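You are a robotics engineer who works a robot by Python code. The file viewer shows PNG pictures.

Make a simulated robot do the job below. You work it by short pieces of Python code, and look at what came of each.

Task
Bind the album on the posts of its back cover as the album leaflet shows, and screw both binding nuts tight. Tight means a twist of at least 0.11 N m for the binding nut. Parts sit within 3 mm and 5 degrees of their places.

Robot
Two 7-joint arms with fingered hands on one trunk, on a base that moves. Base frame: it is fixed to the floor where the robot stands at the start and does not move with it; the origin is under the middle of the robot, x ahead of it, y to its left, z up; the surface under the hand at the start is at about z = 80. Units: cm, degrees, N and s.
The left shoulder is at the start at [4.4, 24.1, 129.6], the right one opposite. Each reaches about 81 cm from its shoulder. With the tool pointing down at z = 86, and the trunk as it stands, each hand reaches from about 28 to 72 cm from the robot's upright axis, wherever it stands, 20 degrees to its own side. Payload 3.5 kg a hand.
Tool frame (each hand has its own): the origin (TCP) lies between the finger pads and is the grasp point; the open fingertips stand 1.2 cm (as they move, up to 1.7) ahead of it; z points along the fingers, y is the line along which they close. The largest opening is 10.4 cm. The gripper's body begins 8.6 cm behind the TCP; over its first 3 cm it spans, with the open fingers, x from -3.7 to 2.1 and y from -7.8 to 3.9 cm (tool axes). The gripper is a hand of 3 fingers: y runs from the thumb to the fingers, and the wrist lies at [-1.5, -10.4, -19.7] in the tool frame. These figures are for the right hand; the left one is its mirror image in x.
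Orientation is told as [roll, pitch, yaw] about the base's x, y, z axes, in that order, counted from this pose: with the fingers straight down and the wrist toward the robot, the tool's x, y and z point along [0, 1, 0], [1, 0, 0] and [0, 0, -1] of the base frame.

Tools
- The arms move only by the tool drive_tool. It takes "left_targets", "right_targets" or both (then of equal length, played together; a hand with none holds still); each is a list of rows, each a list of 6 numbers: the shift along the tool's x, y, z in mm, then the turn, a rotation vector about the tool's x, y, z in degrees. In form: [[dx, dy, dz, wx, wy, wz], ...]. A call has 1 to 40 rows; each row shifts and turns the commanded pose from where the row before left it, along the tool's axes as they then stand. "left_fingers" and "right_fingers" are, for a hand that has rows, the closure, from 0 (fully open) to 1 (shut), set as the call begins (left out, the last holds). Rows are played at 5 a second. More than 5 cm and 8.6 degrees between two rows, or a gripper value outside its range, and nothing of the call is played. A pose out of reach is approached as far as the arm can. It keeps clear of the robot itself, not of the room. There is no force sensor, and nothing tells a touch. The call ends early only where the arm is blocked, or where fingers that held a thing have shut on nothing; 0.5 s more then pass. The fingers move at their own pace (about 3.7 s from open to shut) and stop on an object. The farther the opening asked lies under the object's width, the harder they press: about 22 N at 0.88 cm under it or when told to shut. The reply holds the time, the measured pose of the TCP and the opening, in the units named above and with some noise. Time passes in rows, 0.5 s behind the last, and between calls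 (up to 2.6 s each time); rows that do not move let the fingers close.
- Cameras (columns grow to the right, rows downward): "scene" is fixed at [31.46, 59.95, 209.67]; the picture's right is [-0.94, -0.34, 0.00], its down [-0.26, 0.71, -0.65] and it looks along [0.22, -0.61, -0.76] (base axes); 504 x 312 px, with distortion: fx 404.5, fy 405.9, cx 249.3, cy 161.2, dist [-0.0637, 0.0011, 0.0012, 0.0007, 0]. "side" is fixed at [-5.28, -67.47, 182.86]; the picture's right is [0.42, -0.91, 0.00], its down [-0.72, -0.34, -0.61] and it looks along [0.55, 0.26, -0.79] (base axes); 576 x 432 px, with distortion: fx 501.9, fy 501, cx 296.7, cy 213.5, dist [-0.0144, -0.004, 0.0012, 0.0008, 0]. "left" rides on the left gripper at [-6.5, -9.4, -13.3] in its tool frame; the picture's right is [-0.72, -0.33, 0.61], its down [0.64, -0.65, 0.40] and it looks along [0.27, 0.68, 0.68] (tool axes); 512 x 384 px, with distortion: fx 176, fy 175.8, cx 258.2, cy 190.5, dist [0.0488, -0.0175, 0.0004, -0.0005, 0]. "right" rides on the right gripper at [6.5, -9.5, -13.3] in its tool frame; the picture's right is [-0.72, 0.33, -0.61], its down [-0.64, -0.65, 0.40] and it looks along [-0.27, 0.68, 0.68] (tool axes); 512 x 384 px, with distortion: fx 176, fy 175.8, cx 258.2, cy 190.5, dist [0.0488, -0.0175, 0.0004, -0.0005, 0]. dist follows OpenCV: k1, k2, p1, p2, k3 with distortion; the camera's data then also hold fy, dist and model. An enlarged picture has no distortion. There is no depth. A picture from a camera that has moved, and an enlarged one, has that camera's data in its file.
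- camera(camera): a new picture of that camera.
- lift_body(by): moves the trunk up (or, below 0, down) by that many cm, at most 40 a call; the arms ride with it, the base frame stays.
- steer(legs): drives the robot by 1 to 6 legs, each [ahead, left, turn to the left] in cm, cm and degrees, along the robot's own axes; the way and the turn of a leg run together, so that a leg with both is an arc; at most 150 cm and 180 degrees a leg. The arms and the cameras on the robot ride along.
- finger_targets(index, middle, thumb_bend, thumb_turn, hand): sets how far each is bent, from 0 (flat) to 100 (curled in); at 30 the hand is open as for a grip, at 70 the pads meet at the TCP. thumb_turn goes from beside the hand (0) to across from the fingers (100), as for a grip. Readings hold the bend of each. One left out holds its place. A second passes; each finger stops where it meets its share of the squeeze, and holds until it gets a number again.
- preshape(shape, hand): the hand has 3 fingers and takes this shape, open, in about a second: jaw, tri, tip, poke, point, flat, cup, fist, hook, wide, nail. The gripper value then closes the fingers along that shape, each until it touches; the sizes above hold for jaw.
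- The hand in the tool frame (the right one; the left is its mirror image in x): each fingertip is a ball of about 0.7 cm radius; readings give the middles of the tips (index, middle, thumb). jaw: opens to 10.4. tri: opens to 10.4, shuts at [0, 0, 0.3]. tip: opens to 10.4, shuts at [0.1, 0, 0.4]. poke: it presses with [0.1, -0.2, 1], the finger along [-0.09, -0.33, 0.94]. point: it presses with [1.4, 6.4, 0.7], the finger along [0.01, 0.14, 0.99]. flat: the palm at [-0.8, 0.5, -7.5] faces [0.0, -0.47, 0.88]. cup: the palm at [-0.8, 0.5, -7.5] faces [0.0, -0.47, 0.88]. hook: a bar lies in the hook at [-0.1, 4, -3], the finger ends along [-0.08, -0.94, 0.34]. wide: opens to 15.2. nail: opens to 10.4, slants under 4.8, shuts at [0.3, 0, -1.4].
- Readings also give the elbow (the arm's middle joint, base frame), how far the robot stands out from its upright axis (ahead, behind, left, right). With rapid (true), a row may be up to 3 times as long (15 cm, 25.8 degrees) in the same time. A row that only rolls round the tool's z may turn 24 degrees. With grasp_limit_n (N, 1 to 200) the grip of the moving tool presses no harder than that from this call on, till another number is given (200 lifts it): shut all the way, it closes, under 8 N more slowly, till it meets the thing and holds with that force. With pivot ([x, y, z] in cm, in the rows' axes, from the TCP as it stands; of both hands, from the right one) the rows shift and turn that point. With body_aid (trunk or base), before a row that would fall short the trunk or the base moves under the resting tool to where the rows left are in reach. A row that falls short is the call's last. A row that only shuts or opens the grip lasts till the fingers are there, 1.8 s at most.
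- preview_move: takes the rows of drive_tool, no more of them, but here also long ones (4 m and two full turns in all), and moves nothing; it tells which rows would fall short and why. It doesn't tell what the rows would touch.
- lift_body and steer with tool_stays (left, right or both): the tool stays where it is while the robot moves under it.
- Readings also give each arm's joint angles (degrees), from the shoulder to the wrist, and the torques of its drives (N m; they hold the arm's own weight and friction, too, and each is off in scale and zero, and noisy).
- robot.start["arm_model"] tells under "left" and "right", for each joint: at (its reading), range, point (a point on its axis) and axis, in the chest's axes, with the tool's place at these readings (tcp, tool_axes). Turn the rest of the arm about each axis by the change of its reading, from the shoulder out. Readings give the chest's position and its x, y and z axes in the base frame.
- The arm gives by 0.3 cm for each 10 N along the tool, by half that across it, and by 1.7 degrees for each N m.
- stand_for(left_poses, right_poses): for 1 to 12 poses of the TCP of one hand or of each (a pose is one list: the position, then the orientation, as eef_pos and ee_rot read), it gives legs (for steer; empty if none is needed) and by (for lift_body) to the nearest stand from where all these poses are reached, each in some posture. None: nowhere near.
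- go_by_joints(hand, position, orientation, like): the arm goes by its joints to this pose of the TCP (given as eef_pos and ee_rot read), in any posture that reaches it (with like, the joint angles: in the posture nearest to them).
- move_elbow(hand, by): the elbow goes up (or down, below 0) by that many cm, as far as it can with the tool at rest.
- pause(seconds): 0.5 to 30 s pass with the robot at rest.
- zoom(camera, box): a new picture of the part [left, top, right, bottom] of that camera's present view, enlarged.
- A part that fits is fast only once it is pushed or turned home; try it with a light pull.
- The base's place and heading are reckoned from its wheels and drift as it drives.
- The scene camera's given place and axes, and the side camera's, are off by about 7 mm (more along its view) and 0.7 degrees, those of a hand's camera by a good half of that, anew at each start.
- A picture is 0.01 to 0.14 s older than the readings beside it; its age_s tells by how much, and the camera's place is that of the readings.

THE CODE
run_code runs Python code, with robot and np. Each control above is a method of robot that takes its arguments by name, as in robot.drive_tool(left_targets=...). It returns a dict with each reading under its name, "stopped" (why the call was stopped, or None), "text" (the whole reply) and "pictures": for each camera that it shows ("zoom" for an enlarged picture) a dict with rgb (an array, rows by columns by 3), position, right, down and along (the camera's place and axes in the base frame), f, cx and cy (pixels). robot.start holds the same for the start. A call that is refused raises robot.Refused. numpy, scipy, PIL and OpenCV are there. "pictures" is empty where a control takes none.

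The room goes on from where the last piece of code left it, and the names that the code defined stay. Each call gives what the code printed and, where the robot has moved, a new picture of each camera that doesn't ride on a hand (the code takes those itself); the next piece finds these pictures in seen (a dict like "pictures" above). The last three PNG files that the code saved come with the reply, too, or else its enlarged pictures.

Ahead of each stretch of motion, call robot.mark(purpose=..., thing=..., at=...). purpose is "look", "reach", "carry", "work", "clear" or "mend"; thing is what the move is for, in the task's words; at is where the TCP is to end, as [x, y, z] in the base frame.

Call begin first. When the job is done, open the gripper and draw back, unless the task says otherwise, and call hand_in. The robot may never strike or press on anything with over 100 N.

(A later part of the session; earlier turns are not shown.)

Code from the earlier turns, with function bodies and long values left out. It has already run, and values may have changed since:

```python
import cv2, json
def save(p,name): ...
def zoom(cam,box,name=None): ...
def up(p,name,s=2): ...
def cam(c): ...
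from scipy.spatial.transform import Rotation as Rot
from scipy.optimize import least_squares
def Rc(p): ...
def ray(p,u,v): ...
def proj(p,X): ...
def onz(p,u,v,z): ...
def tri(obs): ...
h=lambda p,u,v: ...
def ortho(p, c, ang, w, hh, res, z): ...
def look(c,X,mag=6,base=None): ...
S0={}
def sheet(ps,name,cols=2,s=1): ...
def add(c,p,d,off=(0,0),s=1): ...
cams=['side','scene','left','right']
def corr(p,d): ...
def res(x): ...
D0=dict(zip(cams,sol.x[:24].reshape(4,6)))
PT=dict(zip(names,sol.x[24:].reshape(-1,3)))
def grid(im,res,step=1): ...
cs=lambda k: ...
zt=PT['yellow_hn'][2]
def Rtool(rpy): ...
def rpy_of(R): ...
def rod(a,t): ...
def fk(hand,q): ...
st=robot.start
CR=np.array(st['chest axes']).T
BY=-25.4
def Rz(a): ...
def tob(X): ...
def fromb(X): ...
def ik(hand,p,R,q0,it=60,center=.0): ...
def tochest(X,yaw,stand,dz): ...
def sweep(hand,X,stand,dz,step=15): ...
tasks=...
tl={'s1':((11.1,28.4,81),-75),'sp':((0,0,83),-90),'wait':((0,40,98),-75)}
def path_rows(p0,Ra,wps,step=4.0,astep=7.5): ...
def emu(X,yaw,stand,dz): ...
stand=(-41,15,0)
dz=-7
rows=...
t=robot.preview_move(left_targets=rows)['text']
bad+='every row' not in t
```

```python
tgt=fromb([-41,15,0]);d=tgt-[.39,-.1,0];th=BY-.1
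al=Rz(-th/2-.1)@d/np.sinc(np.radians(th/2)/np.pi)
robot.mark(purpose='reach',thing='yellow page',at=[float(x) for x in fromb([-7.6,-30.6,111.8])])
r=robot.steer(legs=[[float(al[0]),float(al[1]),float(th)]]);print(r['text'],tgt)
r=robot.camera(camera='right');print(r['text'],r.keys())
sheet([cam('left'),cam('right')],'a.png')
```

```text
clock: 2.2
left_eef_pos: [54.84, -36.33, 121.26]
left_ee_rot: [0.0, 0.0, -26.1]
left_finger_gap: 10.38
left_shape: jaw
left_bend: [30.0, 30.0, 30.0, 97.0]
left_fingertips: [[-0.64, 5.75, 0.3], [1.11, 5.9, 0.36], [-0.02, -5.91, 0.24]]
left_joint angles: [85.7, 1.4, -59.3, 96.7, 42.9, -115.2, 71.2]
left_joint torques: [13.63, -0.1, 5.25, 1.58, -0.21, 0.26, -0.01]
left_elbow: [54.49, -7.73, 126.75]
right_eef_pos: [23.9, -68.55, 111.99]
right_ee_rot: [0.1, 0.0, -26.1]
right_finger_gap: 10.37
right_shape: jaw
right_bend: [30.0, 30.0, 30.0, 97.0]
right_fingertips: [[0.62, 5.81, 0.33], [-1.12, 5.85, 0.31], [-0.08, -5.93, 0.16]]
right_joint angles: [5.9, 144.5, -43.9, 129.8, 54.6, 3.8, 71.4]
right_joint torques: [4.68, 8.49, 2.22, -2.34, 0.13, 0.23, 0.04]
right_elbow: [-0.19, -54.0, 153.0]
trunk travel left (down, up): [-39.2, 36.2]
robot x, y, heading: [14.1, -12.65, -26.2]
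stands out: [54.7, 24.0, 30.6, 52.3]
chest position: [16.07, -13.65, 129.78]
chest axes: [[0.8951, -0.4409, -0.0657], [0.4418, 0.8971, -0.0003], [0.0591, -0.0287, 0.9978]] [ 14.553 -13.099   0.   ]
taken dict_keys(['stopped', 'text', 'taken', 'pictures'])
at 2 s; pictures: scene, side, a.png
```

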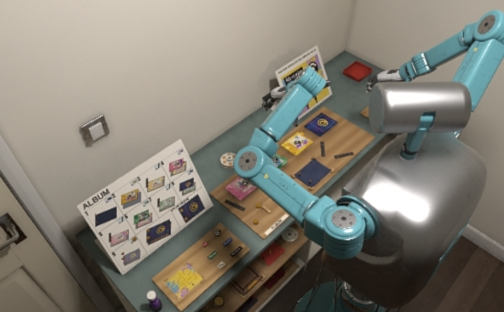

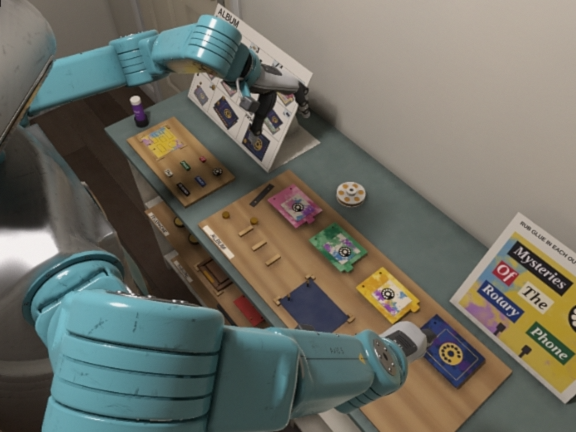

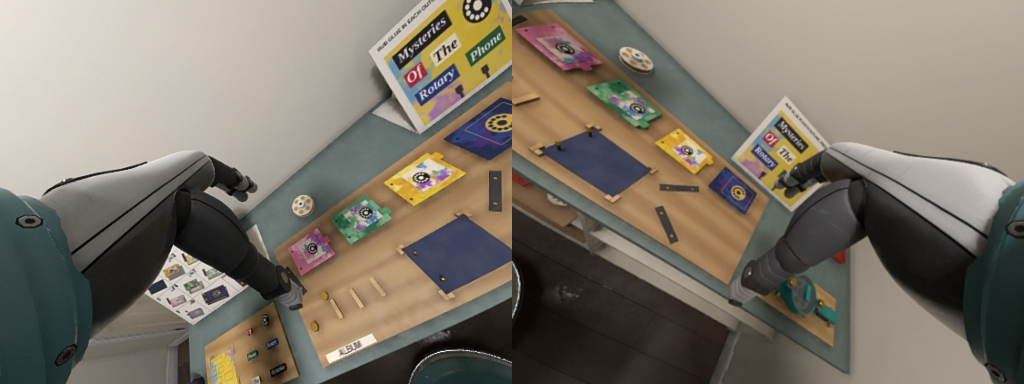

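```python
last=dict(left_eef_pos=[54.84,-36.33,121.26],left_ee_rot=[0,0,-26.1],right_eef_pos=[23.9,-68.55,111.99],right_ee_rot=[.1,0,-26.1])
for i in range(3):
    p=cam('right');print(p['position'],p['along'],p['right'])
# flat templates from the side camera
sb=cam('side')
FE={}
def mkT(name,X,w,hh,p=None):
    if p is None: p=look('side',X,6,corr(sb,D0['side']))
    q=corr(p,D0['side'])
    FE[name]=dict(T=ortho(q,X,BY,w,hh,40,X[2]),w=w,h=hh,X=np.array(X,float),side=(p,*proj(q,X)[0]))
for k in('pink','green','yellow'): mkT(k+'_D',PT[k+'_dial'],3,3)
mkT('cover_D',PT['cover_dial'],5,5)
c0=np.array([45.7,-78.3,zt+.06])
for n,(du,dv) in dict(a=(3.6,3.4),b=(3.6,-5.2),c=(-3.45,3.4),d=(-3.45,-5.2)).items(): mkT('cover_'+n,c0+Rz(BY)@[du,dv,0],1.4,1.4)
pl=look('side',fromb([-6,24,81.3]),6,corr(sb,D0['side']))
sheet([grid(ortho(corr(pl,D0['side']),fromb([-2,24,0]),BY,18,14,36,81.33),36)],'a.png')
sheet([f['T'] for f in FE.values()],'b.png',4)
```

```text
[ 18.16 -58.43 125.26] [ 0.495 -0.543 -0.678] [-0.025 -0.789  0.614]
[ 18.16 -58.43 125.26] [ 0.495 -0.543 -0.678] [-0.025 -0.789  0.614]
[ 18.16 -58.43 125.26] [ 0.495 -0.543 -0.678] [-0.025 -0.789  0.614]
at 2 s; pictures: a.png, b.png
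```

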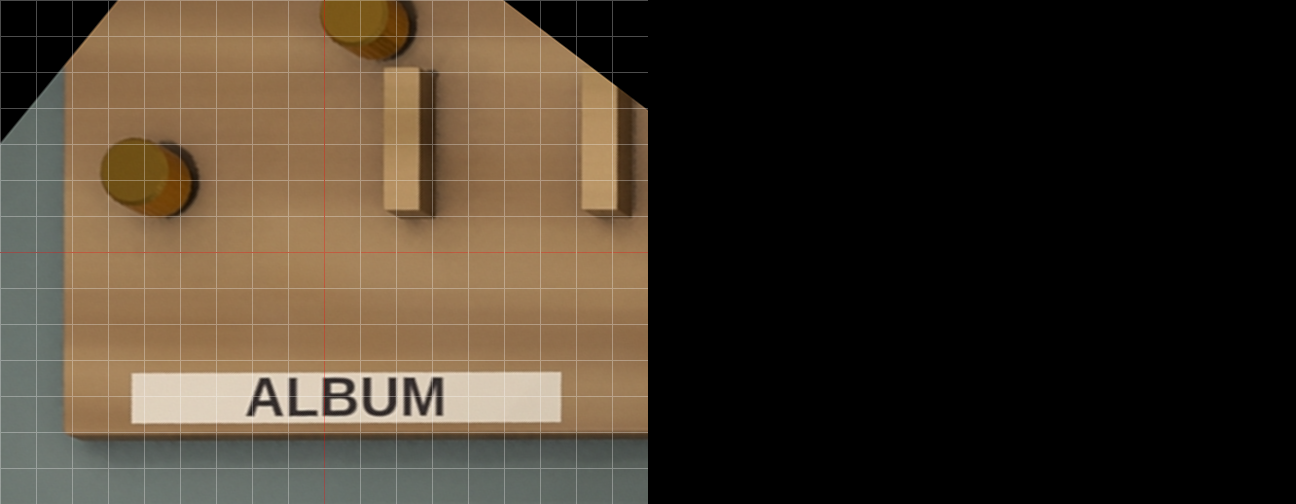

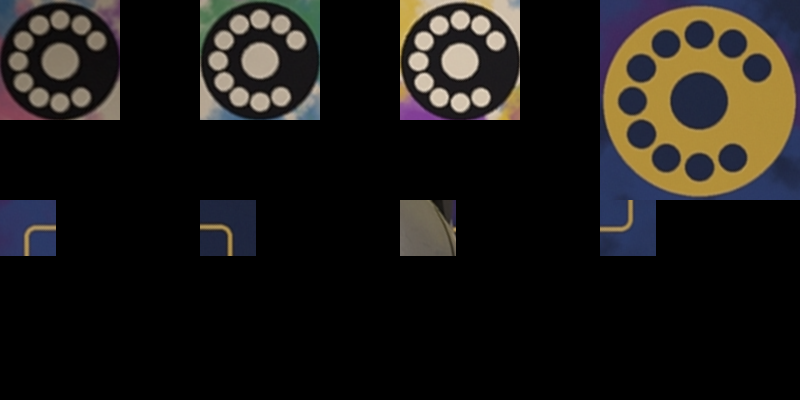

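```python
mkT('cover_c',c0+Rz(BY)@[-3.45,3.4,0],1.4,1.4,S0['side','cover'])
mkT('lab_m',fromb([-6.03,23.4,81.36]),6,1.3,pl);mkT('lab_l',fromb([-6.03,29.3,81.36]),1.4,1.75,pl);mkT('lab_r',fromb([-6.03,17.45,81.36]),1.4,1.75,pl)
for k in('pink','green','yellow'):
    for s in('hn','hf'): mkT(k+'_'+s,PT[k+'_'+s],1.1,1.1,S0['side',k])
for k in('s1','s2','s3'):
    for s in('hn','hf'): pass
def gray(im): return cv2.GaussianBlur(np.asarray(im).astype(np.float32).mean(2),(0,0),1)
def match(p,q,name,X=None,m=1.5):
    f=FE[name];X=f['X'] if X is None else X
    im=ortho(q,X,BY,f['w']+2*m,f['h']+2*m,40,X[2]);T=f['T']
    c=cv2.matchTemplate(gray(im),gray(T),cv2.TM_CCOEFF_NORMED);_,mx,_,(u,v)=cv2.minMaxLoc(c)
    if not(0<u<c.shape[1]-1 and 0<v<c.shape[0]-1):return None,0
    du=.5*(c[v,u-1]-c[v,u+1])/(c[v,u-1]-2*c[v,u]+c[v,u+1]);dv=.5*(c[v-1,u]-c[v+1,u])/(c[v-1,u]-2*c[v,u]+c[v+1,u])
    ou=(u+du+T.shape[1]/2-im.shape[1]/2)/40;ov=(v+dv+T.shape[0]/2-im.shape[0]/2)/40
    return proj(q,X+Rz(BY)@[-ov,-ou,0])[0],mx
D=dict(D0)
OBS=[]  # name, cam, view id, pic, u, v
for n,f in FE.items(): OBS.append((n,'side','side',*f['side']))
def inview(p,X,m=10):
    u,v=proj(p,X)[0];H,W=p['rgb'].shape[:2];c=(np.array(X)-p['position'])@Rc(p)
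    return m<u<W-m and m<v<H-m and c[2]>.4*np.linalg.norm(c)
def survey(c,vid,only=None,m=1.5,thr=.85):
    b=cam(c);q=corr(b,D[c]);pics=[];got=[]
    for n,f in FE.items():
        if f.get('gone') or (only and not any(n.startswith(o) for o in only)) or not inview(q,f['X'],6):continue
        dist=np.linalg.norm(f['X']-q['position'])
        p=look(c,f['X'],6 if dist>30 or f['w']<2 else 3.5,q)
        uv,s=match(p,corr(p,D[c]),n,m=m)
        if s>thr: OBS.append((n,c,vid,p,*uv));got.append((n,round(s,2)))
    print(c,vid,got)
survey('scene','scene');survey('left','L1');survey('right','R1')
for c in('left','right'):
    got=[]
    for n,f in FE.items():
        best=(None,0,None)
        for k,p in S0.items():
            if k[0]==c and k[1]!='full' and inview(corr(p,D[c]),f['X'],25):
                uv,s=match(p,corr(p,D[c]),n,m=.6)
                if s>best[1]:best=(uv,s,p)
        if best[1]>.85:OBS.append((n,c,c[0].upper()+'0',best[2],*best[0]));got.append((n,round(best[1],2)))
    print(c,got)
```

```text
scene scene [('pink_D', 0.89), ('green_D', 0.87), ('yellow_D', 0.98), ('cover_D', 0.98), ('cover_a', 0.92), ('cover_b', 0.9), ('cover_c', 0.92), ('cover_d', 0.92), ('lab_m', 0.99), ('lab_l', 1.0), ('lab_r', 0.99), ('pink_hn', 0.99), ('pink_hf', 0.99), ('yellow_hn', 0.98), ('yellow_hf', 0.98)]
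left L1 [('pink_D', 0.99), ('green_D', 0.98), ('yellow_D', 0.98), ('cover_a', 0.98), ('cover_b', 0.99), ('cover_c', 0.99), ('lab_m', 0.96), ('lab_l', 1.0), ('lab_r', 1.0), ('pink_hn', 0.98), ('pink_hf', 0.99), ('green_hn', 0.96), ('green_hf', 0.96), ('yellow_hn', 0.97), ('yellow_hf', 0.97)]
right R1 [('pink_D', 0.99), ('green_D', 0.99), ('yellow_D', 0.99), ('cover_D', 0.98), ('cover_a', 0.98), ('cover_b', 0.97), ('cover_c', 0.99), ('cover_d', 0.98), ('pink_hn', 0.97), ('pink_hf', 0.95), ('green_hn', 0.99), ('green_hf', 0.99), ('yellow_hn', 0.99), ('yellow_hf', 0.99)]
left [('pink_D', 0.99), ('green_D', 0.95), ('lab_m', 0.99), ('lab_l', 1.0), ('pink_hn', 0.98), ('pink_hf', 0.99), ('green_hn', 0.99), ('green_hf', 0.99)]
right [('pink_D', 0.98), ('green_D', 0.98), ('yellow_D', 0.98), ('cover_D', 0.99), ('cover_b', 0.92), ('cover_c', 0.96), ('cover_d', 0.96), ('lab_m', 0.99), ('lab_l', 1.0), ('lab_r', 1.0), ('pink_hn', 0.99), ('pink_hf', 0.99), ('green_hn', 0.99), ('green_hf', 0.99), ('yellow_hn', 0.99), ('yellow_hf', 0.99)]
at 2 s; pictures: 150_zoom.png, 151_zoom.png, 152_zoom.png
```

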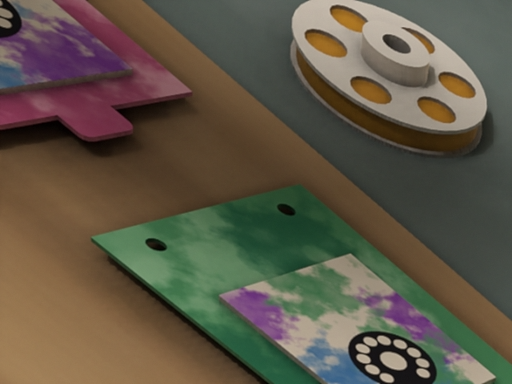

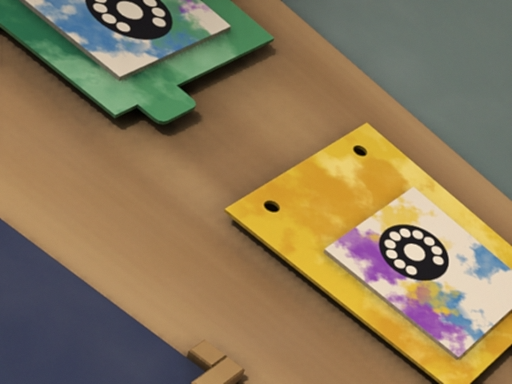

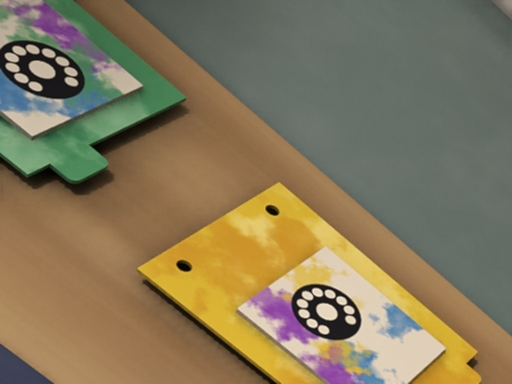

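```python
from scipy.sparse import lil_matrix
VN={}
def ba(verbose=True,sp=.03,sr=.06):
    global D,VN
    ns=sorted({o[0] for o in OBS});vs=sorted({o[2] for o in OBS if o[1] in('left','right')})
    ni=np.array([ns.index(o[0]) for o in OBS]);ci=np.array([cams.index(o[1]) for o in OBS]);vi=np.array([vs.index(o[2]) if o[2] in vs else len(vs) for o in OBS])
    e0=np.array([o[2] in('L0','R0') for o in OBS])
    Pp=np.array([o[3]['position'] for o in OBS]);RR=np.array([Rc(o[3]) for o in OBS])
    F=np.array([o[3]['f'] for o in OBS]);N=np.array([[(o[4]-o[3]['cx'])/o[3]['f'],(o[5]-o[3]['cy'])/o[3]['f']] for o in OBS])
    Xi=np.array([FE[n]['X'] if n in FE else PT[n] for n in ns])
    dist=np.linalg.norm(Xi[ni]-Pp,axis=1)
    sg=np.sqrt(.35**2+(np.array([.012 if('_h' in o[0] or 'post' in o[0] or 'nut' in o[0]) else .005 for o in OBS])*F/dist)**2)
    groups=[[i for i,n in enumerate(ns) if n[:4] in('pink','gree','yell') and '_h' in n],[i for i,n in enumerate(ns) if n[:4] in('pink','gree','yell') and '_D' in n],[i for i,n in enumerate(ns) if n[:5]=='cover'],[i for i,n in enumerate(ns) if n[:3]=='lab'],[i for i,n in enumerate(ns) if n[:4]=='post']]
    nv=len(vs)
    def f(x,full=False):
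        d=x[:24].reshape(4,6);dr=x[24:27];v=np.r_[x[27:27+6*nv].reshape(-1,6),np.zeros((1,6))];X=x[27+6*nv:].reshape(-1,3)
        Xw=X[ni].copy();Xw[e0]=Xw[e0]@Rz(dr[2]).T+[dr[0],dr[1],0]
        dd=d[ci]+v[vi]
        c=np.einsum('ni,nij->nj',Xw-Pp,RR)-dd[:,:3];c=Rot.from_rotvec(np.radians(dd[:,3:])).inv().apply(c)
        e=(c[:,:2]/c[:,2:]-N)*F[:,None]
        if full:return e
        r=[(e/sg[:,None]).ravel(),(d/np.array([[.6,.6,.9,.55,.55,.55]]*2+[[.25,.25,.35,.28,.28,.28]]*2)).ravel(),dr/[.3,.3,.3],(v[:-1]/[sp,sp,sp,sr,sr,sr]).ravel()]
        for g in groups:
            if g:r.append((X[g,2]-X[g,2].mean())/.01)
        return np.concatenate(r)
    x0=np.r_[np.array([D[c] for c in cams]).ravel(),np.zeros(3+6*nv),Xi.ravel()]
    s=least_squares(f,x0,loss='soft_l1',f_scale=2)
    C=np.linalg.inv(s.jac.T@s.jac);sd=np.sqrt(np.diag(C))
    D=dict(zip(cams,s.x[:24].reshape(4,6)));VN=dict(zip(vs,s.x[27:27+6*nv].reshape(-1,6)))
    for n,X in zip(ns,s.x[27+6*nv:].reshape(-1,3)):
        PT[n]=X
        if n in FE:FE[n]['X']=X
    e=f(s.x,True)
    if verbose:
        for i,c in enumerate(cams):print(c,D[c],'sd',sd[6*i:6*i+6])
        print('drift',s.x[24:27],'rms px',np.sqrt((e**2).mean()),'pt sd',sd[-3:])
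        for v in vs:print(v,VN[v])
        print([(o[0],o[2],ee.round(1)) for o,ee,g in zip(OBS,e,sg) if np.abs(ee).max()>3*g])
ba()
for n in('yellow_hn','yellow_hf','yellow_D','cover_D','lab_m'):print(n,tob(PT[n]))
sf=corr(S0['side','full'],D['side']);print('leaf1 bl',tob(onz(sf,187,95,80.7)))
stand=(*tob([14.1,-12.65,0])[:2],-26.2-BY);print(stand)
q0=np.array(st['right_joint angles'])
for T in[(15,-13,92),(8,-14,96),(4,-16,97)]:
    q1,n,mg=ik('right',*tochest(T,0,stand,-7),[30,45,-60,90,20,-50,50],80,.5);print(T,q1,n,mg)
    for s in np.linspace(0,1,7):
        p,R,ps,ax=fk('right',q0+(q1-q0)*s);Rb=Rz(stand[2]);c=np.array([stand[0],stand[1],0])+Rb@[2,0,122.6]
        print('  ',(c+Rb@CR@p).round(1),rpy_of(Rb@CR@R).round(),(c+Rb@CR@ps[3]).round())
```

```text
side [-1.091  0.33  -0.157  0.226  0.773  0.079] sd [0.303 0.229 0.362 0.095 0.152 0.153]
scene [-0.687 -0.123  0.384  0.954  0.411  0.68 ] sd [0.439 0.363 0.651 0.116 0.138 0.159]
left [ 0.015 -0.159 -0.201  0.089 -0.188 -0.82 ] sd [0.184 0.186 0.246 0.141 0.128 0.136]
right [-0.06  -0.02   0.169  0.456 -0.176 -0.142] sd [0.182 0.186 0.249 0.138 0.118 0.13 ]
drift [-0.037 -0.109  0.922] rms px 0.12249171380422061 pt sd [0.271 0.218 0.363]
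L0 [-0.019  0.012 -0.018  0.009  0.016  0.014]
L1 [ 0.019 -0.014  0.017 -0.005 -0.024 -0.036]
R0 [ 0.021 -0.003  0.009 -0.001  0.076  0.028]
R1 [-0.022  0.002 -0.007  0.017 -0.09  -0.035]
[]
yellow_hn [12.22  -9.107 82.553]
yellow_hf [17.77  -9.138 82.551]
yellow_D [ 14.978 -14.121  82.841]
cover_D [ 14.938 -32.255  82.681]
lab_m [-5.82  22.749 81.58 ]
leaf1 bl [18.806 75.908 80.7  ]
(np.float64(-41.60237476902159), np.float64(15.211427106803312), -0.8000000000000007)
(15, -13, 92) [ 58.923  47.046 -59.792  92.804  43.185 -65.327  42.418] 1.3521553578522297e-15 49.67294326383711
   [ -9.1 -31.  104.8] [ 0. -0. -1.] [-37. -28. 146.]
   [ -6.3 -34.8 102.4] [ 0. -6. -6.] [-40. -34. 140.]
   [ -3.  -36.1  98.7] [  2.  -8. -10.] [-40. -38. 132.]
   [  1.1 -34.5  94.7] [  3.  -7. -12.] [-37. -39. 124.]
   [  6.  -29.7  91.6] [  4.  -5. -11.] [-32. -38. 117.]
   [ 11.  -22.2  90.6] [ 3. -3. -7.] [-26. -35. 113.]
   [ 15. -13.  92.] [ 0. -0. -0.] [-19. -30. 111.]
(8, -14, 96) [ 60.03   60.423 -61.403 113.313  46.673 -70.187  51.156] 1.004584267648676e-15 30.68689522803163
   [ -9.1 -31.  104.8] [ 0. -0. -1.] [-37. -28. 146.]
   [ -7.6 -33.3 102.4] [ 1. -4. -6.] [-40. -33. 140.]
   [ -5.5 -33.4  99.3] [  2.  -5. -10.] [-41. -37. 134.]
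   [ -2.5 -31.3  96.4] [  4.  -4. -12.] [-39. -39. 127.]
   [  1.1 -26.9  94.5] [  4.  -3. -10.] [-35. -39. 121.]
   [  4.9 -20.9  94.3] [ 3. -1. -6.] [-30. -37. 116.]
   [  8. -14.  96.] [ 0. -0. -0.] [-23. -34. 114.]
(4, -16, 97) [ 54.618  68.832 -56.344 122.124  48.481 -69.763  52.173] 4.1108400666531686e-16 21.87585234907324
   [ -9.1 -31.  104.8] [ 0. -0. -1.] [-37. -28. 146.]
   [ -8.  -32.5 102.5] [ 1. -3. -6.] [-40. -33. 141.]
   [ -6.4 -32.2  99.9] [ 2. -4. -9.] [-41. -36. 135.]
   [ -4.1 -30.2  97.5] [  3.  -3. -10.] [-40. -38. 129.]
   [ -1.4 -26.5  96. ] [ 3. -2. -8.] [-37. -39. 123.]
   [  1.5 -21.6  95.7] [ 2. -1. -5.] [-33. -38. 119.]
   [  4. -16.  97.] [ 0. -0. -0.] [-27. -36. 115.]
at 2 s; pictures: none, as the robot has not moved
```

```python
def upd(r,show=True):
    global last
    last=r
    if show:
        for hd in('left','right'):
            print(hd,'b',tob(r[hd+'_eef_pos']),np.array(r[hd+'_ee_rot'])-[0,0,BY],'gap',r[hd+'_finger_gap'],'q',r[hd+'_joint angles'],'elb',tob(r[hd+'_elbow']).round())
        print('t',r['clock'],'stopped',r['stopped'],r['robot x, y, heading'],r['chest position'])
    elif r['stopped']: print('STOPPED',r['stopped'])
    return r
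def mark(purpose,thing,Xb): robot.mark(purpose=purpose,thing=thing,at=[float(x) for x in fromb(Xb)])
CMD={}
def sync(hand): CMD[hand]=(np.array(last[hand+'_eef_pos']),Rtool(last[hand+'_ee_rot']))
def W(X,yaw): return fromb(X),(Rtool([0,0,yaw+BY]) if np.ndim(yaw)==0 else Rz(BY)@Rtool(yaw))
def go(hand,wps,fingers=None,step=3.5,astep=7.5,prev=False,show=True,**kw):
    ws=[W(*w[:2]) for w in wps];rows=[];cur=CMD[hand]
    for w,wp in zip(ws,wps):
        rows+=path_rows(*cur,[w],wp[2] if len(wp)>2 else step,astep);cur=w
    rows=[[float(x) for x in r] for r in rows]
    a={hand+'_targets':rows}
    if prev: print(len(rows),robot.preview_move(**a)['text'].split('\n')[0]);return
    if fingers is not None:a[hand+'_fingers']=float(fingers)
    r=upd(robot.drive_tool(**a,**kw),show);CMD[hand]=ws[-1]
    if r['stopped']:print(r['text']);sync(hand)
    return r
mark('reach','yellow page',(8,-14,96))
upd(robot.lift_body(by=-7))
upd(robot.go_by_joints(hand='right',position=[float(x) for x in fromb((8,-14,96))],orientation=[0,0,BY-.4],like=[45,42,-61,113,25,-70,51]))
CMD['right']=W((8,-14,96),-.4);sync('left')
survey('right','R2');survey('left','L2')
go('left',[((2,42,98),-75)],prev=True)
sheet([cam('left'),cam('right')],'a.png')
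```

```text
left b [  5.493  11.194 114.28 ] [ 0.  -0.1 -0.7] gap 10.38 q [90.8, 2.8, -62.1, 100.1, 47.5, -115.4, 76.3] elb [ -5.  38. 120.]
right b [ -8.839 -31.08  104.93 ] [ 0.1 -0.1 -0.7] gap 10.37 q [11.7, 145.4, -47.3, 132.1, 54.5, 4.2, 69.5] elb [-37. -28. 146.]
t 3.6 stopped None [14.12, -12.66, -26.2] [17.57, -14.4, 122.79]
left b [  5.364  11.232 114.14 ] [ 0.   0.  -0.7] gap 10.38 q [90.6, 2.9, -62.2, 100.0, 47.4, -115.2, 76.2] elb [ -5.  38. 120.]
right b [  8.02 -14.13  95.98] [ 0.1 -0.2 -0.5] gap 10.37 q [48.2, 57.9, -44.6, 117.7, 42.7, -76.7, 47.8] elb [-23. -33. 111.]
t 6.8 stopped None [14.12, -12.67, -26.2] [17.5, -14.47, 122.99]
right R2 [('pink_D', 0.96), ('green_D', 0.98), ('yellow_D', 0.99), ('cover_d', 0.99), ('pink_hf', 0.94), ('green_hn', 0.98), ('green_hf', 0.97), ('yellow_hn', 0.97), ('yellow_hf', 0.99)]
left L2 [('pink_D', 0.97), ('green_D', 0.99), ('yellow_D', 0.99), ('lab_m', 0.98), ('lab_l', 1.0), ('lab_r', 1.0), ('pink_hn', 0.99), ('pink_hf', 0.99), ('green_hn', 0.98), ('green_hf', 0.97), ('yellow_hn', 0.97), ('yellow_hf', 0.98)]
10 every row is in reach
at 7 s; pictures: scene, side, a.png
```

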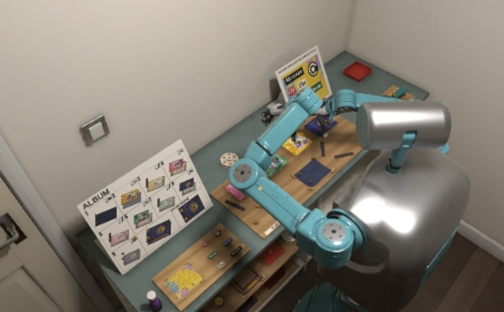

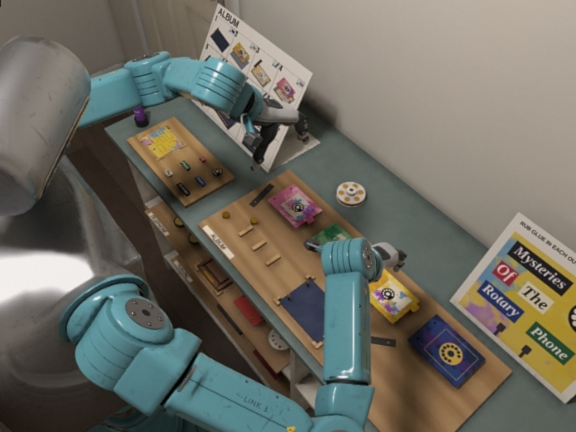

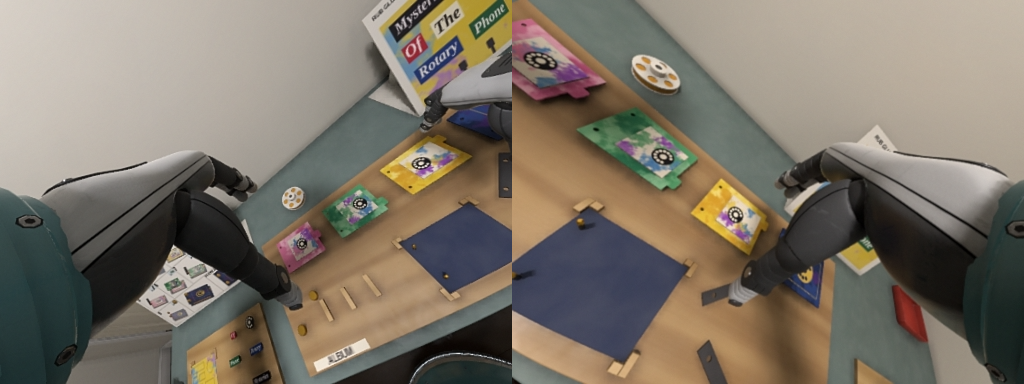

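```python
ba()
def cq(p):
    d=D[p['cam']]+VN.get(p.get('vid'),0);return corr(p,d)
def shot(c,Xb,mag=6,vid=None):
    p=look(c,fromb(Xb),mag,corr(cam(c),D[c]));p['vid']=vid;return p
def crop(p,Xb,r=1.5,out=280):
    q=cq(p);X=fromb(Xb);u,v=proj(q,X)[0];s=out/2/(r*q['f']/((X-q['position'])@q['along']))
    M=np.array([[s,0,out/2-s*u],[0,s,out/2-s*v]])
    o=dict(q);o['rgb']=cv2.warpAffine(np.asarray(p['rgb']).astype(np.uint8),M,(out,out),flags=cv2.INTER_CUBIC);o['f']=q['f']*s;o['cx']=s*q['cx']+M[0,2];o['cy']=s*q['cy']+M[1,2];return o
POSTP={'n':[],'f':[]};PG={'n':(-2.7,-.75,83.5),'f':(2.8,-.75,83.5)}
for k in 'nf':
    for c,v in(('side',None),('scene',None),('left','L2'),('right','R2')):POSTP[k].append(shot(c,PG[k],6,v))
sheet([crop(p,PG[k],1.8) for k in 'nf' for p in POSTP[k]],'a.png',4)
MISC={}
for k,X in dict(s1=(11.1,27.6,81.8),s2=(5.5,-19.9,81.8),s3=(-3.3,-23.3,81.8),n1=(0,27.7,82.5),n2=(4.3,21.6,82.5)).items():
    MISC[k]=[shot(c,X,6,v) for c,v in(('side',None),('scene',None),('left','L2'))]
mark('reach','spacer strip',(2,42,98))
go('left',[((2,42,98),-75)],step=4.5)
survey('left','L3');ba()
for k in 'nf':POSTP[k].append(shot('left',PG[k],6,'L3'))
sheet([cam('left'),POSTP['n'][-1]],'b.png')
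for n in('yellow_hn','yellow_hf','yellow_D','cover_D','lab_m'):print(n,tob(PT[n]))
```

```text
side [-1.085  0.374 -0.769  0.198  0.861  0.284] sd [0.28  0.23  0.24  0.085 0.112 0.11 ]
scene [-1.557  0.026 -0.751  0.924  0.572  0.833] sd [0.358 0.341 0.324 0.111 0.112 0.112]
left [-0.1   -0.268  0.006  0.162 -0.101 -0.655] sd [0.182 0.189 0.234 0.104 0.102 0.097]
right [-0.062  0.158  0.306  0.306 -0.157 -0.03 ] sd [0.184 0.182 0.237 0.101 0.086 0.091]
drift [-0.098 -0.337  0.944] rms px 0.12928109583284786 pt sd [0.219 0.197 0.224]
L0 [-0.021  0.022 -0.014 -0.022  0.006  0.047]
L1 [ 0.043  0.013  0.059 -0.015  0.013 -0.013]
L2 [-0.017 -0.047 -0.033  0.046 -0.024 -0.056]
R0 [ 0.018  0.005  0.023 -0.008  0.079  0.054]
R1 [-0.018  0.017 -0.    -0.029 -0.073 -0.017]
R2 [-0.001 -0.02  -0.02   0.053 -0.011 -0.035]
[]
left b [ 2.103 41.787 98.28 ] [ -0.1  -0.2 -75. ] gap 10.38 q [58.1, 68.0, -51.7, 107.6, 102.6, -67.9, -43.4] elb [-24.  66. 116.]
right b [  8.064 -13.965  96.09 ] [ 0.1 -0.2 -0.5] gap 10.37 q [48.1, 57.9, -44.6, 117.9, 42.6, -76.7, 48.0] elb [-23. -33. 111.]
t 9.3 stopped None [14.12, -12.67, -26.2] [17.51, -14.48, 122.99]
left L3 [('green_D', 0.98), ('yellow_D', 0.97), ('cover_D', 0.96), ('cover_a', 0.87), ('cover_c', 0.87), ('cover_d', 0.89), ('lab_m', 0.97), ('lab_l', 1.0), ('lab_r', 1.0), ('pink_hn', 0.98), ('pink_hf', 0.98), ('green_hn', 0.99), ('green_hf', 0.98), ('yellow_hn', 0.98), ('yellow_hf', 0.98)]
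side [-1.117  0.48  -0.838  0.244  0.893  0.273] sd [0.238 0.2   0.21  0.075 0.099 0.097]
scene [-1.471 -0.103 -0.859  0.893  0.544  0.852] sd [0.276 0.268 0.272 0.088 0.1   0.1  ]
left [-0.026 -0.271 -0.073  0.248 -0.2   -0.642] sd [0.132 0.108 0.151 0.08  0.07  0.085]
right [-0.028  0.204  0.315  0.332 -0.138  0.001] sd [0.141 0.119 0.166 0.093 0.079 0.083]
drift [-0.052 -0.333  0.922] rms px 0.1323611853353446 pt sd [0.09  0.074 0.209]
L0 [-0.022  0.023 -0.013 -0.032  0.014  0.038]
L1 [ 0.054  0.013  0.062 -0.043  0.018 -0.019]
L2 [-0.014 -0.041 -0.023  0.027 -0.02  -0.064]
L3 [-0.006 -0.004 -0.01   0.062 -0.021  0.019]
R0 [ 0.018  0.007  0.023 -0.011  0.09   0.057]
R1 [-0.017  0.02  -0.002 -0.035 -0.082 -0.02 ]
R2 [-0.001 -0.025 -0.018  0.066 -0.01  -0.033]
[]
yellow_hn [12.543 -9.262 81.87 ]
yellow_hf [18.154 -9.317 81.865]
yellow_D [ 15.31  -14.347  82.155]
cover_D [ 15.21  -32.689  81.967]
lab_m [-5.574 23.03  80.897]
at 9 s; pictures: scene, side, a.png, b.png
```

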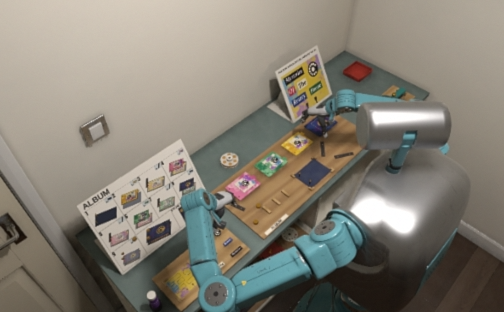

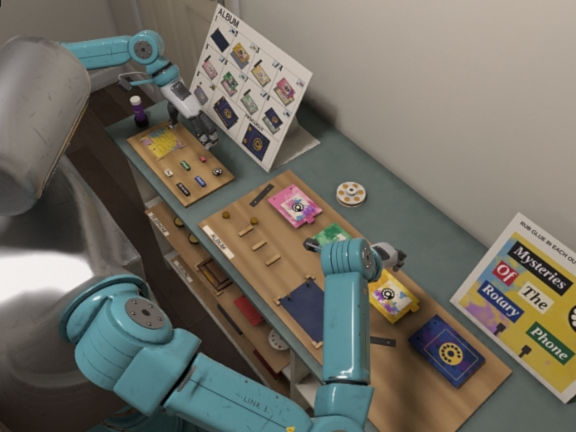

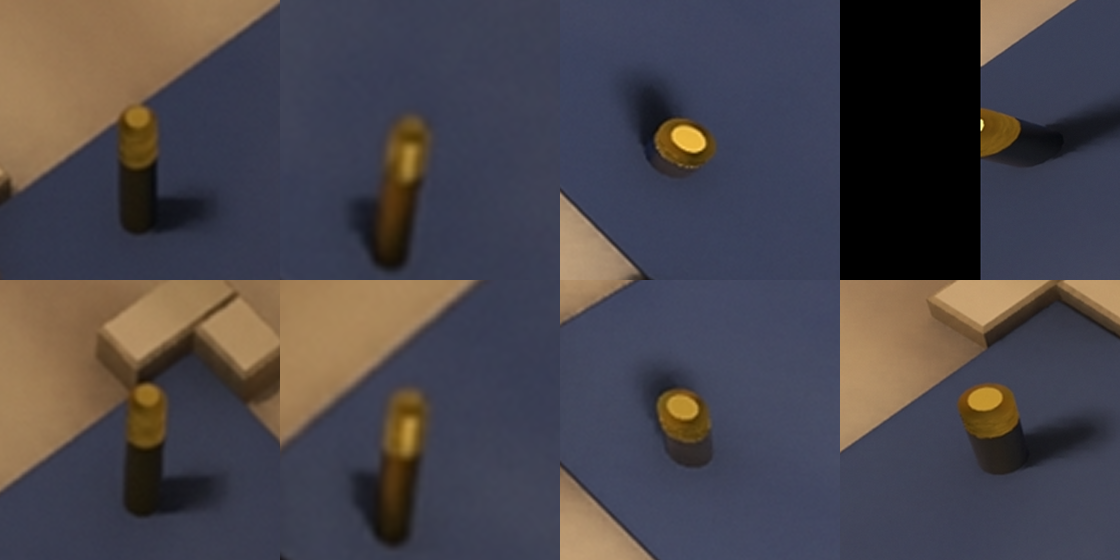

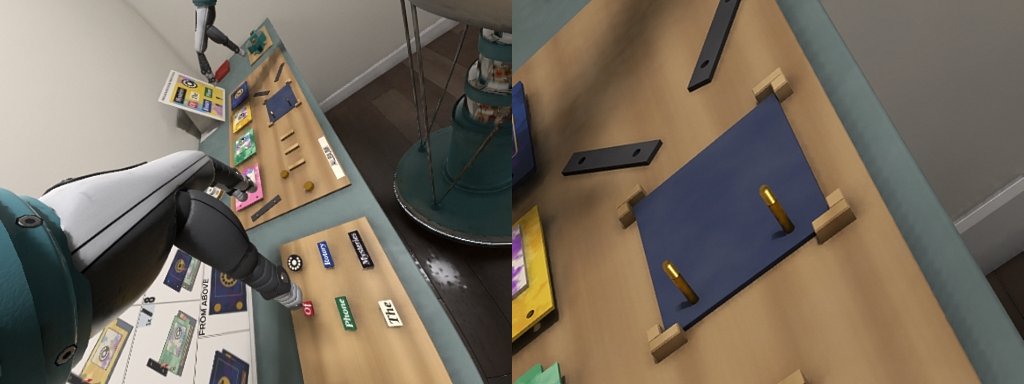

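```python
def tips(hand,r=None):
    r=r or last
    return np.array(r[hand+'_eef_pos'])+np.array(r[hand+'_fingertips'])@Rtool(r[hand+'_ee_rot']).T
def draw(q,curves,col=(255,0,0),closed=True):
    im=np.ascontiguousarray(q['rgb']).astype(np.uint8).copy()
    for C in curves: cv2.polylines(im,[np.round(proj(q,C)*16).astype(np.int32)],closed,col,1,cv2.LINE_AA,4)
    o=dict(q);o['rgb']=im;return o
TH=np.linspace(0,2*np.pi,36,endpoint=False)
def ball(q,X,r):
    d=X-q['position'];d/=np.linalg.norm(d);a=np.cross(d,[0,0,1.]);a/=np.linalg.norm(a);b=np.cross(d,a)
    return X+r*(np.outer(np.cos(TH),a)+np.outer(np.sin(TH),b))
def circ(X,r): return np.array(X)+r*np.c_[np.cos(TH),np.sin(TH),0*TH]
tp=tips('right');ims=[]
for X in(tp[0],tp[2]):
    for c,v in(('left','L3'),('scene',None),('right','R2')):
        p=shot(c,tob(X),6 if c!='right' else 4,v if c!='right' else None);q=crop(p,tob(X)+[0,0,1],3,380);ims.append(draw(q,[ball(q,t,.7) for t in tp]))
sheet(ims,'a.png',3)
def uncrop(p,q,u,v): return ((u-q['cx'])/q['f']*p['f']+p['cx'],(v-q['cy'])/q['f']*p['f']+p['cy'])
CR_={k:[crop(p,np.array(PG[k])+[0,0,.3],.7,220) for p in POSTP[k]] for k in 'nf'}
sheet(CR_['n']+CR_['f'],'b.png',5)
```

```text
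at 9 s; pictures: a.png, b.png
```

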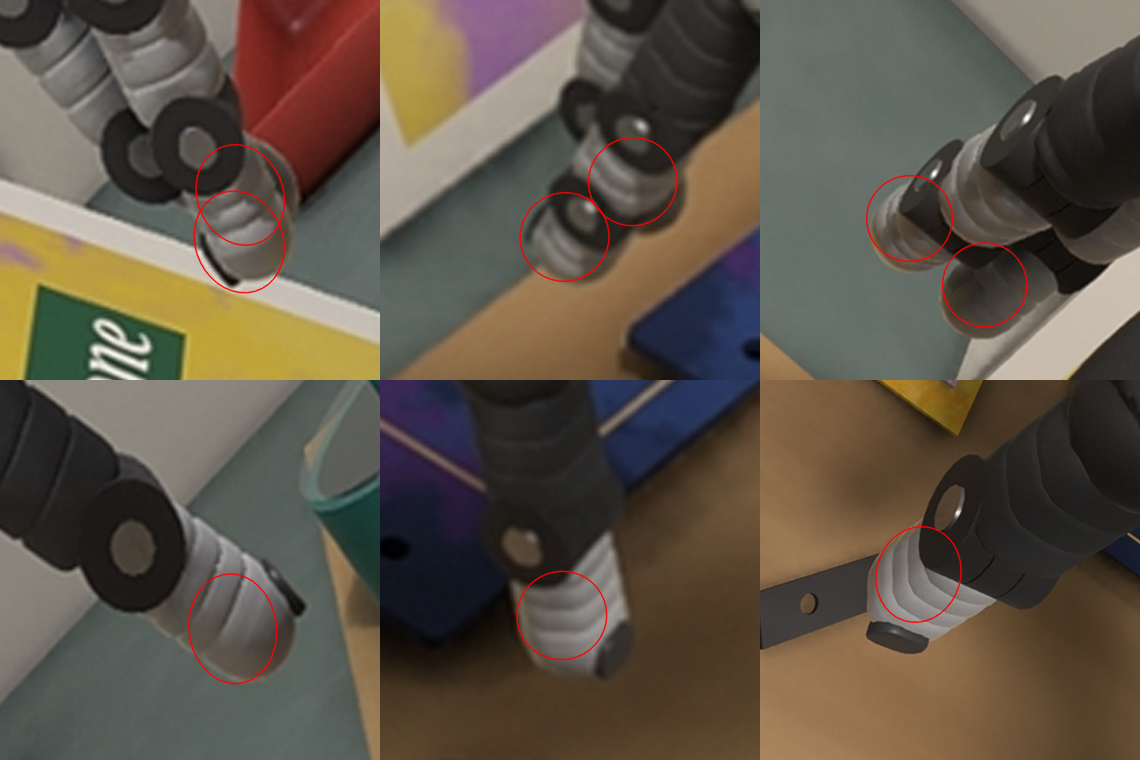

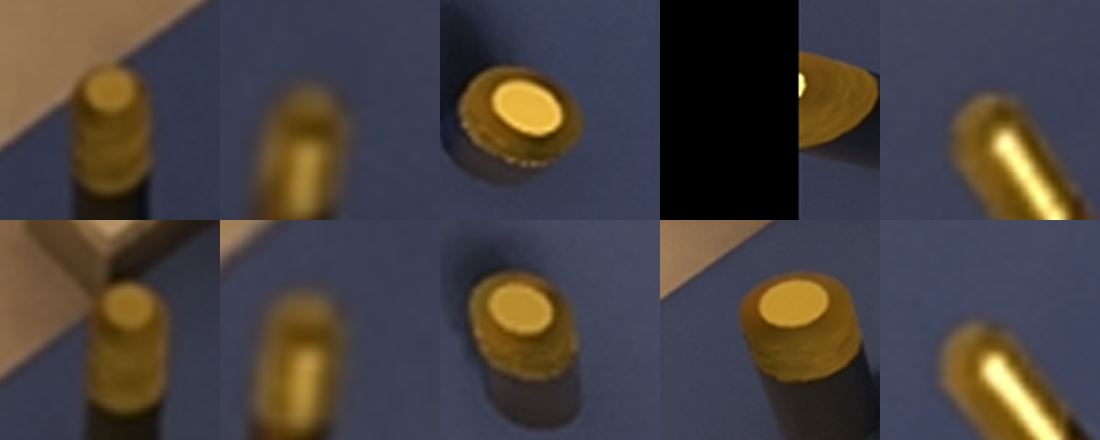

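```python
for k,L in dict(n=[(0,110,91),(2,87.5,108)],f=[(0,126.5,86),(2,81,88),(3,134,83.5)]).items():
    X,e=tri([(CR_[k][i],u,v) for i,u,v in L]);PT['post_'+k]=X;print(k,tob(X),e)
    for i,u,v in L:
        p=POSTP[k][i];OBS.append(('post_'+k,p['cam'],p['vid'] or p['cam'],p,*uncrop(p,CR_[k][i],u,v)))
def postc(X): return [circ(X,.15),circ(X-[0,0,.2],.255),circ(X-[0,0,2.65],.245)]
sheet([draw(crop(p,tob(PT['post_'+k])-[0,0,1.2],1.6,220),postc(PT['post_'+k])) for k in 'nf' for p in POSTP[k]],'a.png',5)
mark('reach','yellow page',(15.3,-14.3,82.2))
go('right',[((15.0,-14.3,87.5),-.55),((15.3,-14.3,85),-.55)])
survey('right','R3',m=.7);ba()
for n in('yellow_hn','yellow_hf','yellow_D','post_n','post_f','lab_m'):print(n,tob(PT[n]))
sheet([cam('right'),shot('right',(15.3,-13,82),2.5),shot('left',(15.3,-14,83)),shot('scene',(15.3,-14,83))],'b.png')
```

```text
n [-2.637 -0.664 83.851] [0.007 0.007]
f [ 2.97  -0.72  83.868] [0.006 0.003 0.009]
left b [ 2.089 41.747 98.32 ] [ -0.1   0.  -74.9] gap 10.38 q [58.2, 67.9, -51.8, 107.7, 102.3, -68.0, -43.0] elb [-23.  66. 116.]
right b [ 15.189 -14.213  85.1  ] [ 0.1 -0.1 -0.5] gap 10.37 q [46.4, 44.0, -49.6, 90.0, 34.4, -60.2, 38.8] elb [-20. -29. 106.]
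t 10.8 stopped None [14.12, -12.67, -26.2] [17.49, -14.47, 122.99]
right R3 [('green_D', 0.98), ('yellow_D', 0.9), ('cover_D', 0.96), ('cover_a', 0.99), ('cover_b', 0.99), ('cover_c', 0.98), ('cover_d', 0.98), ('yellow_hn', 0.95), ('yellow_hf', 0.98)]
side [-1.225  0.486 -0.799  0.265  0.937  0.299] sd [0.196 0.187 0.192 0.066 0.081 0.085]
scene [-1.523 -0.098 -0.826  0.904  0.562  0.898] sd [0.256 0.268 0.247 0.088 0.092 0.091]
left [-0.061 -0.258 -0.089  0.276 -0.19  -0.608] sd [0.129 0.104 0.147 0.073 0.065 0.077]
right [-0.088  0.196  0.26   0.353 -0.086  0.022] sd [0.135 0.108 0.156 0.079 0.06  0.073]
drift [-0.099 -0.333  0.934] rms px 0.1310105832759474 pt sd [0.082 0.068 0.205]
L0 [-0.022  0.023 -0.014 -0.037  0.016  0.03 ]
L1 [ 0.057  0.016  0.064 -0.039  0.02  -0.018]
L2 [-0.012 -0.044 -0.021  0.026 -0.02  -0.066]
L3 [-0.009 -0.005 -0.011  0.065 -0.026  0.028]
R0 [ 0.019  0.005  0.024 -0.026  0.087  0.064]
R1 [-0.018  0.02  -0.002 -0.053 -0.087  0.003]
R2 [ 0.02  -0.024 -0.023  0.063  0.014 -0.008]
R3 [-0.022  0.     0.003  0.033 -0.018 -0.056]
[]
yellow_hn [12.519 -9.232 81.925]
yellow_hf [18.127 -9.292 81.921]
yellow_D [ 15.281 -14.317  82.211]
post_n [-2.648 -0.629 83.908]
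post_f [ 2.961 -0.691 83.909]
lab_m [-5.561 23.055 80.944]
at 11 s; pictures: scene, side, a.png, b.png
```

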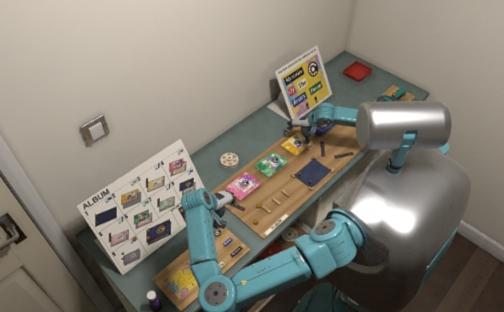

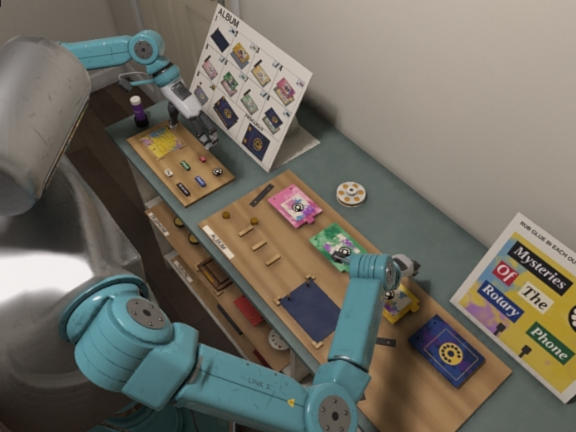

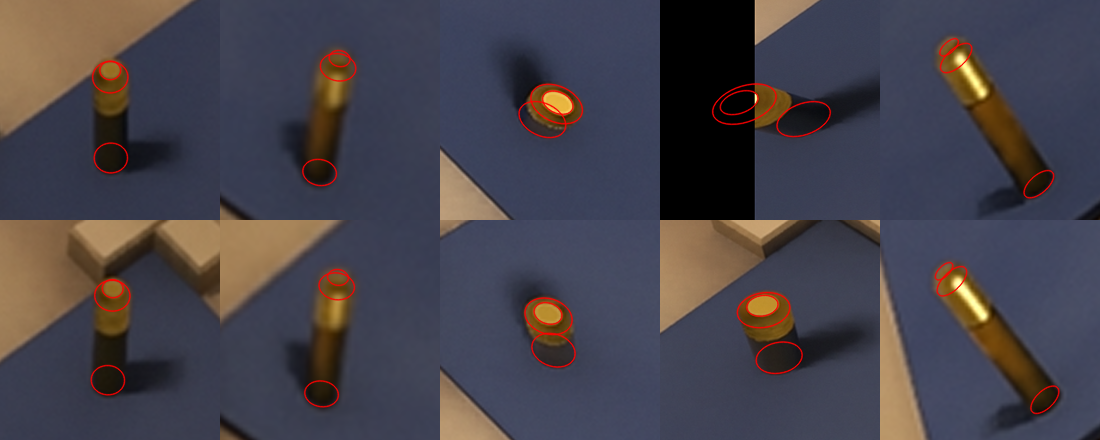

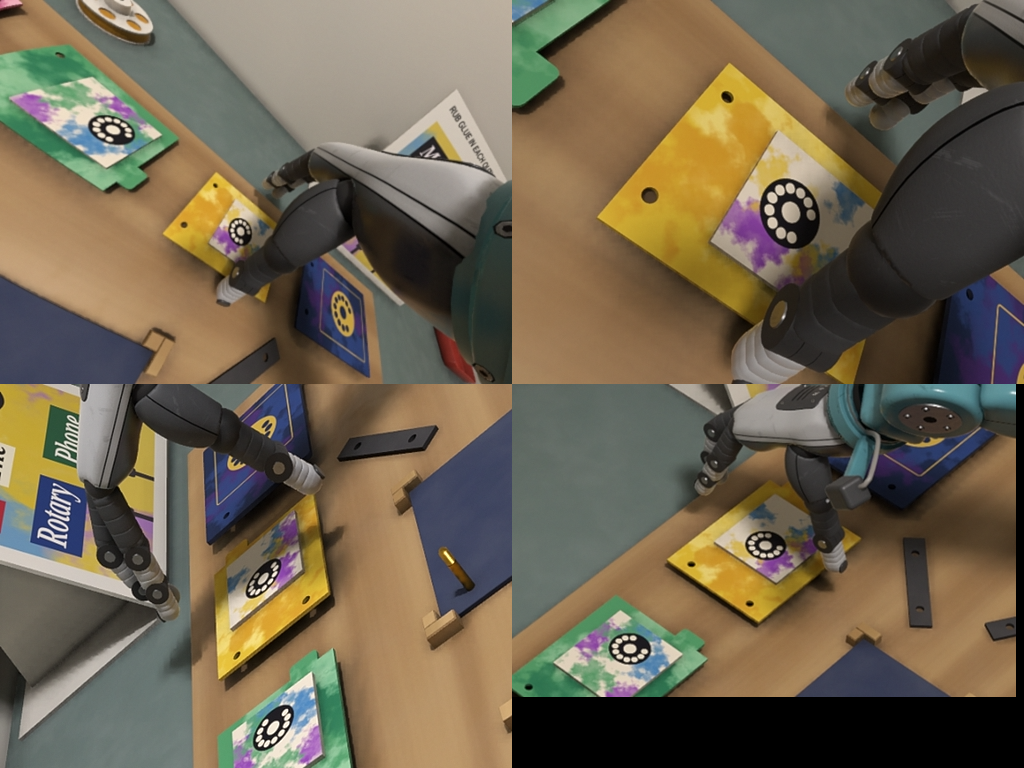

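```python
pY=shot('right',(15.3,-11,82),3,'R3')
sheet([grid(ortho(cq(pY),(PT['yellow_hn']+PT['yellow_hf'])/2+Rz(BY-.6)@[0,-3,0],BY-.6,10,10,60,PT['yellow_hn'][2]),60)],'c.png',1)
go('right',[((15.35,-14.3,82.15),-.6)],fingers=.04,step=1.2,grasp_limit_n=10)
print(last['right_fingertips'])
tp=tips('right');ims=[]
for X in(tp[0],tp[2]):
    for c,v in(('left','L3'),('scene',None),('right',None)):
        p=shot(c,tob(X),6 if c!='right' else 4,None);q=crop(p,tob(X)+[0,0,0],3,380);ims.append(draw(q,[ball(q,t,.7) for t in tp]))
sheet(ims,'a.png',3)
```

```text
left b [ 2.089 41.747 98.3  ] [ -0.1   0.1 -74.9] gap 10.38 q [58.2, 67.9, -51.8, 107.7, 102.3, -68.0, -43.0] elb [-23.  66. 116.]
right b [ 15.431 -14.187  82.25 ] [ 0.1 -0.2 -0.5] gap 9.53 q [44.6, 41.9, -50.2, 85.7, 32.3, -56.1, 38.4] elb [-20. -28. 105.]
t 11.7 stopped None [14.12, -12.67, -26.2] [17.5, -14.47, 122.99]
[[0.63, 5.59, 0.36], [-1.18, 5.66, 0.44], [-0.08, -5.84, 0.2]]
at 12 s; pictures: scene, side, c.png, a.png
```

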